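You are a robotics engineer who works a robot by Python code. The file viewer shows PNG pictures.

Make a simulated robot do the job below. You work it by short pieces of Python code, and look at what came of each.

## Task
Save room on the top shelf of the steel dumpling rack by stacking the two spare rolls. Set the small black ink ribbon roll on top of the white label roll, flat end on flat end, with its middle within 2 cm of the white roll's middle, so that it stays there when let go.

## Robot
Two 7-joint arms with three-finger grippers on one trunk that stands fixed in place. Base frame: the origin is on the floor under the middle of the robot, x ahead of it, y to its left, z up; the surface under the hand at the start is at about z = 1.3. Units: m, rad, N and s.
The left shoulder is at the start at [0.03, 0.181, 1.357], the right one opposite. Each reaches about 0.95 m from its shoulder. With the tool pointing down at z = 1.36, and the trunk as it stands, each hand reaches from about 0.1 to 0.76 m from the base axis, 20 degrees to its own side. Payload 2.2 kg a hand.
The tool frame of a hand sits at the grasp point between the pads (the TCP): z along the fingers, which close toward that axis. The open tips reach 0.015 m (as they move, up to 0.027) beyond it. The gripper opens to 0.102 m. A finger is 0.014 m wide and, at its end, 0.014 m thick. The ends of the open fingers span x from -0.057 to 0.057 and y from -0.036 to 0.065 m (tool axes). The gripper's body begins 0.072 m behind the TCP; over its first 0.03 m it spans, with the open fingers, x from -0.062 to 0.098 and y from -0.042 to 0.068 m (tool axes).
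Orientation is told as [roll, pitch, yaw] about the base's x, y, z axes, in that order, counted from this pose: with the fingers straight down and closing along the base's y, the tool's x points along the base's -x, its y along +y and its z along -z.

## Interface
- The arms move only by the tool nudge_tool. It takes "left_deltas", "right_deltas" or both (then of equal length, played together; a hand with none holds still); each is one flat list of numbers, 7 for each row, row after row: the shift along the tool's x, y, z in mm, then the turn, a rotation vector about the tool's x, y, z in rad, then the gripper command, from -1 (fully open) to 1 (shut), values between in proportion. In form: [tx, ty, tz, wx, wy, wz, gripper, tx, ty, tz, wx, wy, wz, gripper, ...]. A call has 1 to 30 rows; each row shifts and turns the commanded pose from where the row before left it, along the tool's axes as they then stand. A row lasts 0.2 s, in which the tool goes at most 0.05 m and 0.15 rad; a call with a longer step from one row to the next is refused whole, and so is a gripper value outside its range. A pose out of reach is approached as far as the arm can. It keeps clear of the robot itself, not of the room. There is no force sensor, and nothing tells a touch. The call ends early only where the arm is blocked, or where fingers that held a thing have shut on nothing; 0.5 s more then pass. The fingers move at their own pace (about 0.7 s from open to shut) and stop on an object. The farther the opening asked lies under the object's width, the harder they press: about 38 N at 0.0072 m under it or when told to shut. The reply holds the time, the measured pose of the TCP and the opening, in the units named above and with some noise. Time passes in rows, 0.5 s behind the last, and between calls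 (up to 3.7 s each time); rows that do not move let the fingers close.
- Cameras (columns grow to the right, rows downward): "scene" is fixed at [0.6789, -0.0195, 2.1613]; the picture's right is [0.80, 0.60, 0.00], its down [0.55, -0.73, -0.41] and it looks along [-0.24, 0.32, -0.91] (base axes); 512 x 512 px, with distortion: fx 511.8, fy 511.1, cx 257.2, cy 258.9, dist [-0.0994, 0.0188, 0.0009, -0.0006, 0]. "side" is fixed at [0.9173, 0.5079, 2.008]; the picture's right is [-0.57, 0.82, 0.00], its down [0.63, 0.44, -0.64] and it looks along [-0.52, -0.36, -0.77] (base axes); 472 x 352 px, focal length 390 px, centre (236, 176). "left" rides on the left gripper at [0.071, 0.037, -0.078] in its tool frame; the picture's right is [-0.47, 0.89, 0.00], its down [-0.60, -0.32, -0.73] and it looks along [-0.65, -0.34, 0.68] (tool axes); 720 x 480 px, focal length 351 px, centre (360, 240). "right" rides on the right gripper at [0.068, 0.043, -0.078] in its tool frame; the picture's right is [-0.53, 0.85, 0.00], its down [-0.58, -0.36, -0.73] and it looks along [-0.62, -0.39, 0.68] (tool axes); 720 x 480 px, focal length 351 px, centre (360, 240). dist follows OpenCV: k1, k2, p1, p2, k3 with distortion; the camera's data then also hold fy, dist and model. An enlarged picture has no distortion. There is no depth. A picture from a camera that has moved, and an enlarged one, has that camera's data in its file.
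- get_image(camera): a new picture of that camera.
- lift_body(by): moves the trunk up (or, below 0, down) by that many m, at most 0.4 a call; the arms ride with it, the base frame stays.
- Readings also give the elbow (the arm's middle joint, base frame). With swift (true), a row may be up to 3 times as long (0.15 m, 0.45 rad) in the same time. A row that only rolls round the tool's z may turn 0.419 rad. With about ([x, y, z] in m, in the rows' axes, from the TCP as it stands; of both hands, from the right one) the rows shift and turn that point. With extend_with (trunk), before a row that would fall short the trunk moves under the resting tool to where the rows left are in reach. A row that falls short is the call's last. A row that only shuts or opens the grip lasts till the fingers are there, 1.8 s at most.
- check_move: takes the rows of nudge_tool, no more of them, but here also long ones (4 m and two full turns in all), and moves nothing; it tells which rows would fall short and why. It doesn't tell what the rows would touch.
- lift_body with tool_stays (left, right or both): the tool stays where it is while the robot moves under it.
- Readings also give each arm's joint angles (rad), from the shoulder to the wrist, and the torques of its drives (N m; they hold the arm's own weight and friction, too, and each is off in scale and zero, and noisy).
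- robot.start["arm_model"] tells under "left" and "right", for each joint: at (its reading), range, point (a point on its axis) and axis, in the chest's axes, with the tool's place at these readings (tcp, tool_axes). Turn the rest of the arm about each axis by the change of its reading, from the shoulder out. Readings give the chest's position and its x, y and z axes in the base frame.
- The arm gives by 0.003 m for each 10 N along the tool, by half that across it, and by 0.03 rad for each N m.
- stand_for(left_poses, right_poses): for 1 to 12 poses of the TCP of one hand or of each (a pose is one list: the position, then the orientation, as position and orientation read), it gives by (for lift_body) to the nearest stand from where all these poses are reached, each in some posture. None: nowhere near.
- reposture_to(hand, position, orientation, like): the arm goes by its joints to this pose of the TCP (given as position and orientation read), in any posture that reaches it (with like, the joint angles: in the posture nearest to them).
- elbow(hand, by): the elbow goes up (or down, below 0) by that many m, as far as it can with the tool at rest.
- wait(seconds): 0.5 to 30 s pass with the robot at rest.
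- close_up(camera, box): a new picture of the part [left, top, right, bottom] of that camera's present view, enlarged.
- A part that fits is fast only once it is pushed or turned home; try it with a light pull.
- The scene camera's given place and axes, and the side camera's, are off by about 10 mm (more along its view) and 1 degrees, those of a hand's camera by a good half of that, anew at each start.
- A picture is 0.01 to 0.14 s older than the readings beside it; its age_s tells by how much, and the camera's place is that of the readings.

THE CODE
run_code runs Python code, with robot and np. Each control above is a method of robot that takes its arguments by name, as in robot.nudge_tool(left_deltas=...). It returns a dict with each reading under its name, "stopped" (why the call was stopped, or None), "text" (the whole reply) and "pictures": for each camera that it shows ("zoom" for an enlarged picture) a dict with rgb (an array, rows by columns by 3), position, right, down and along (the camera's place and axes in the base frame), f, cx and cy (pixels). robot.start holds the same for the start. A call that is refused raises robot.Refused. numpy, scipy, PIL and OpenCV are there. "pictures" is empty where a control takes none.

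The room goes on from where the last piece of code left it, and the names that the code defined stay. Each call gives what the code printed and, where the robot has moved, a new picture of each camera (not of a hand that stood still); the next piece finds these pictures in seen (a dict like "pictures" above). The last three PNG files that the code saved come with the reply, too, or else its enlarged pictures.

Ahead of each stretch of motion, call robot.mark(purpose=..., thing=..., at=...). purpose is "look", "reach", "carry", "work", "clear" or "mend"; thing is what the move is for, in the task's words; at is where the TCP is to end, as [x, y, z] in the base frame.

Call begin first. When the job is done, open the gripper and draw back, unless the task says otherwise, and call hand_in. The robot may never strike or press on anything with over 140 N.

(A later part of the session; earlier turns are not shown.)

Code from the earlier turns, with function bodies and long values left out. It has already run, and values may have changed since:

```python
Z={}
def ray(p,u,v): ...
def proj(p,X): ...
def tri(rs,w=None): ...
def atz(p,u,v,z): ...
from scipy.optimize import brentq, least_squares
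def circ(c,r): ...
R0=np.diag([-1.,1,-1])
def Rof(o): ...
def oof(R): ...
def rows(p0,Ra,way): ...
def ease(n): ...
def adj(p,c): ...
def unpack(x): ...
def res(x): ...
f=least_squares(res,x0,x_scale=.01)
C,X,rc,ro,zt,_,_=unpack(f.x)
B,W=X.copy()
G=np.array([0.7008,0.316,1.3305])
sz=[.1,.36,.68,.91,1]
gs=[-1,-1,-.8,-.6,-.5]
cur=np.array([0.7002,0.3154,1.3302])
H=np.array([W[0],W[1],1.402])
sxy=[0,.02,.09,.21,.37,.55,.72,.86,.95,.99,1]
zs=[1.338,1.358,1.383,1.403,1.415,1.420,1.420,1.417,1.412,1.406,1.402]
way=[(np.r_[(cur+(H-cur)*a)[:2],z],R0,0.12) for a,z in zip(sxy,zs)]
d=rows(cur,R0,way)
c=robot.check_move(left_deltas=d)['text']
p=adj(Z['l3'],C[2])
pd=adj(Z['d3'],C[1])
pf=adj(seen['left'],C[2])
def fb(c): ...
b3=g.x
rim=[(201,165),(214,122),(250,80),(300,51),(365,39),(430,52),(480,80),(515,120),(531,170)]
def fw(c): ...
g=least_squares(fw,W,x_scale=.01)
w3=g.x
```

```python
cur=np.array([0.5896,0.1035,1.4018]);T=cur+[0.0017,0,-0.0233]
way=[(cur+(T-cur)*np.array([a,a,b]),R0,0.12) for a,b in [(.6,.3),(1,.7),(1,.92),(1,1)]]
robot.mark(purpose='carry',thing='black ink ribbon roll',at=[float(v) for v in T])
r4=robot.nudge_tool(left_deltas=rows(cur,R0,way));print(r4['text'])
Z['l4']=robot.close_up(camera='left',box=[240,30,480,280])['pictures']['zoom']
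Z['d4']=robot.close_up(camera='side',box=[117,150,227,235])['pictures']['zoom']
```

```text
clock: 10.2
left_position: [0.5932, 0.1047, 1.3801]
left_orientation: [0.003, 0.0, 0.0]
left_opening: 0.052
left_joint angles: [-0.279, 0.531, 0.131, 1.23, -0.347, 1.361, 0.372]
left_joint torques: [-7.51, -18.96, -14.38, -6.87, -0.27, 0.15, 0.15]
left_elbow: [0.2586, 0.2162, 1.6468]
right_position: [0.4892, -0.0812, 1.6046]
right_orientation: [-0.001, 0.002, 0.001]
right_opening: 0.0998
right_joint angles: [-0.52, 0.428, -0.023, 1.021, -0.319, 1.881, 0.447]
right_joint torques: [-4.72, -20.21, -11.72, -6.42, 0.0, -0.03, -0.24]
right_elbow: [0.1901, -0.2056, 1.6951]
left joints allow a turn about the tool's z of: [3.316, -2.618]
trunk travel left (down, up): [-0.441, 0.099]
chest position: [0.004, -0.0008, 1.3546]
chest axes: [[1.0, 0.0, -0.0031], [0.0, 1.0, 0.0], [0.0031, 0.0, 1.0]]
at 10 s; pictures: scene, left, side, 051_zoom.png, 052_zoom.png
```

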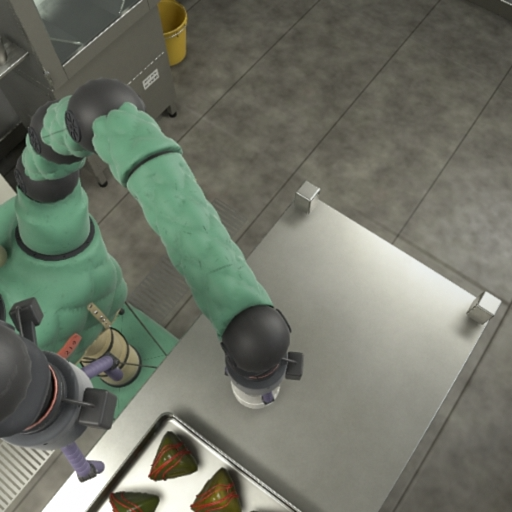

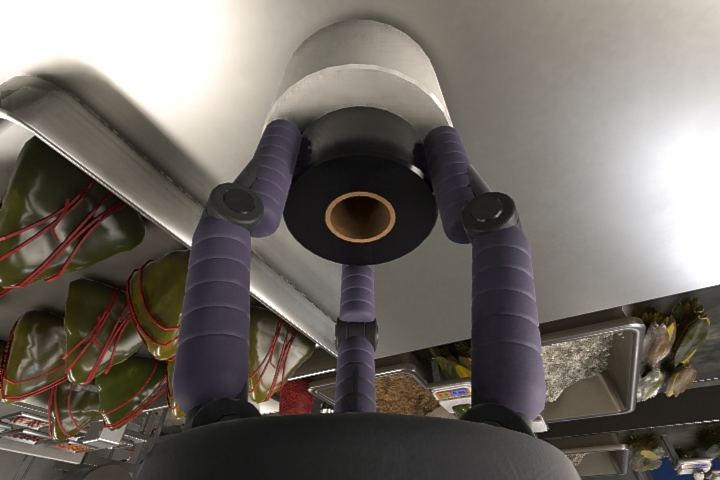

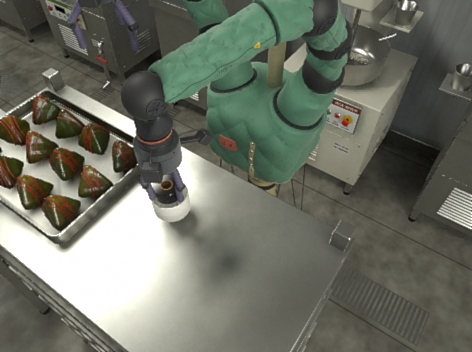

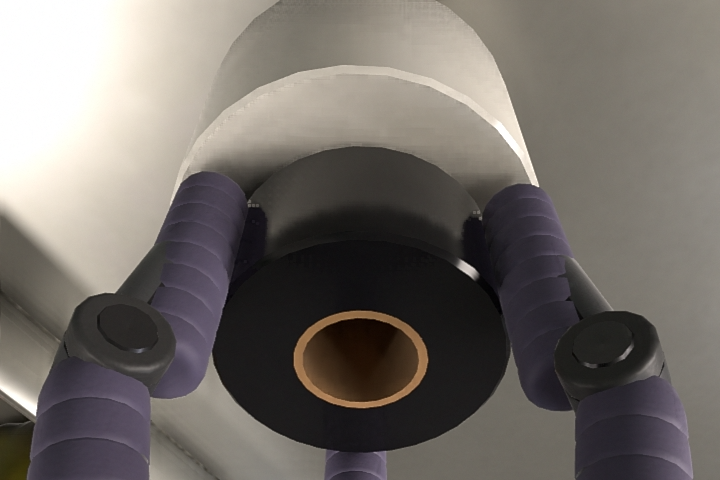

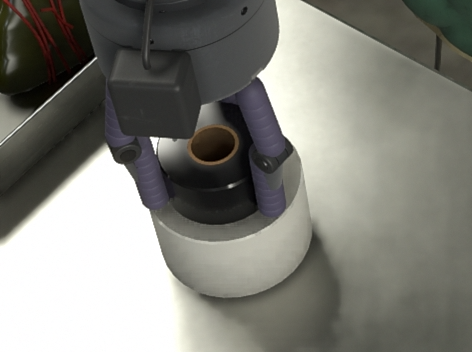

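```python
cur=np.array([0.5925,0.1042,1.3795]);E=np.array([0.535,0.175,1.50])
sxy=[0,0,.06,.28,.62,.89,1];sz=[.08,.3,.56,.78,.92,.98,1]
way=[(cur,R0,-1)]+[(cur+(E-cur)*np.array([a,a,b]),R0,-1) for a,b in zip(sxy,sz)]
d=rows(cur,R0,way)
c=robot.check_move(left_deltas=d)['text'];print(c)
if c.startswith('every'):
    robot.mark(purpose='clear',thing='black ink ribbon roll',at=[float(v) for v in E])
    r5=robot.nudge_tool(left_deltas=d);print(r5['text'])
    Z['s5']=robot.close_up(camera='scene',box=[216,341,296,421])['pictures']['zoom']
    Z['d5']=robot.close_up(camera='side',box=[137,165,207,235])['pictures']['zoom']
```

```text
every row is in reach
clock: 13.9
left_position: [0.5345, 0.1745, 1.4996]
left_orientation: [0.005, 0.001, 0.0]
left_opening: 0.0995
left_joint angles: [-0.265, 0.347, 0.044, 1.246, -0.342, 1.599, 0.274]
left_joint torques: [-7.38, -15.08, -13.33, -7.88, -0.15, 0.18, 0.15]
left_elbow: [0.194, 0.252, 1.6875]
right_position: [0.4896, -0.0806, 1.6044]
right_orientation: [-0.003, 0.002, 0.001]
right_opening: 0.0998
right_joint angles: [-0.52, 0.429, -0.024, 1.018, -0.319, 1.881, 0.445]
right_joint torques: [-4.36, -20.73, -11.43, -6.29, -0.06, 0.02, -0.22]
right_elbow: [0.1921, -0.2065, 1.6959]
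left joints allow a turn about the tool's z of: [3.142, -2.618]
trunk travel left (down, up): [-0.441, 0.099]
chest position: [0.0039, -0.0004, 1.3546]
chest axes: [[1.0, 0.0001, -0.003], [-0.0001, 1.0, -0.0003], [0.003, 0.0003, 1.0]]
at 14 s; pictures: scene, left, side, 056_zoom.png, 057_zoom.png
```

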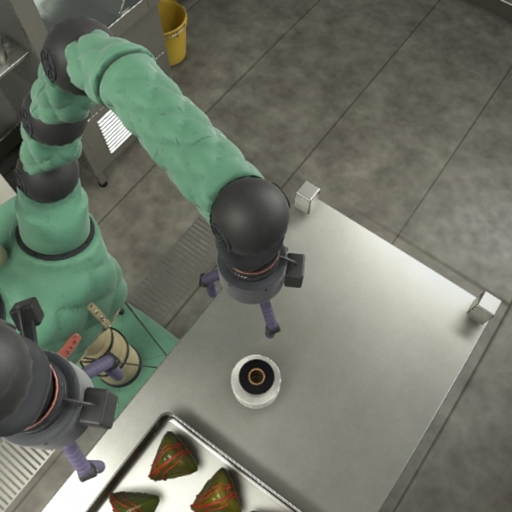

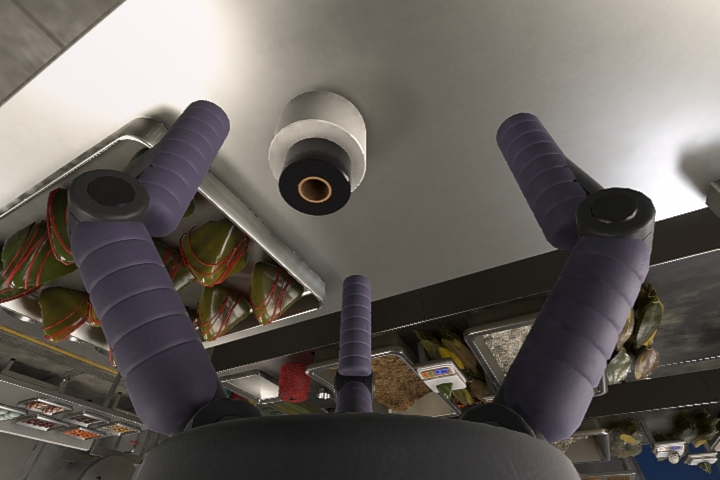

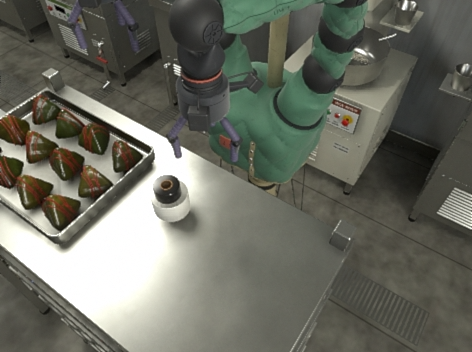

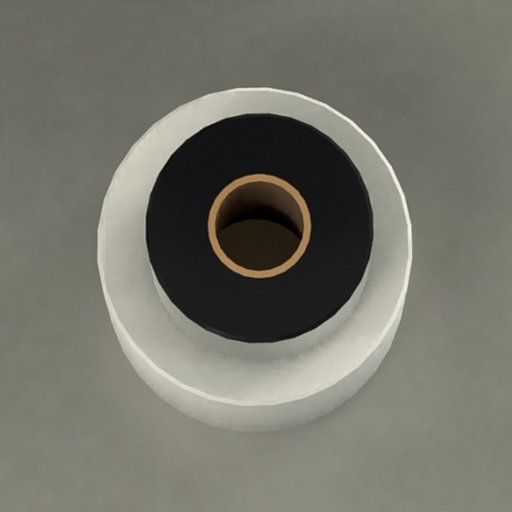

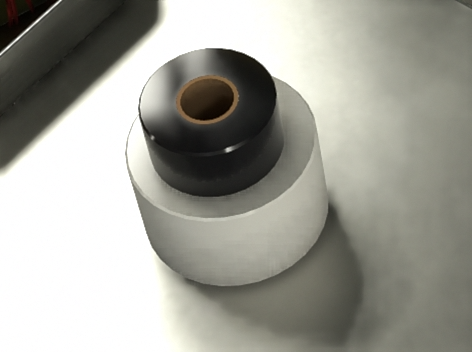

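```python
b5=tri([ray(adj(Z['s5'],C[0]),259.5,226),ray(adj(Z['d5'],C[1]),207.5,99.5)])
print(b5,W,'offset mm',1000*np.linalg.norm((b5[0]-W)[:2]),'height above white mm',1000*(b5[0]-W)[2])
```

```text
(array([0.593 , 0.1033, 1.379 ]), [np.float64(0.0), np.float64(0.0)]) [0.5912 0.1039 1.3489] offset mm 1.9005482398694746 height above white mm 30.11006471840694
at 14 s; pictures: none, as the robot has not moved
```

Request:
hand_in()

```text
Handed in.
```

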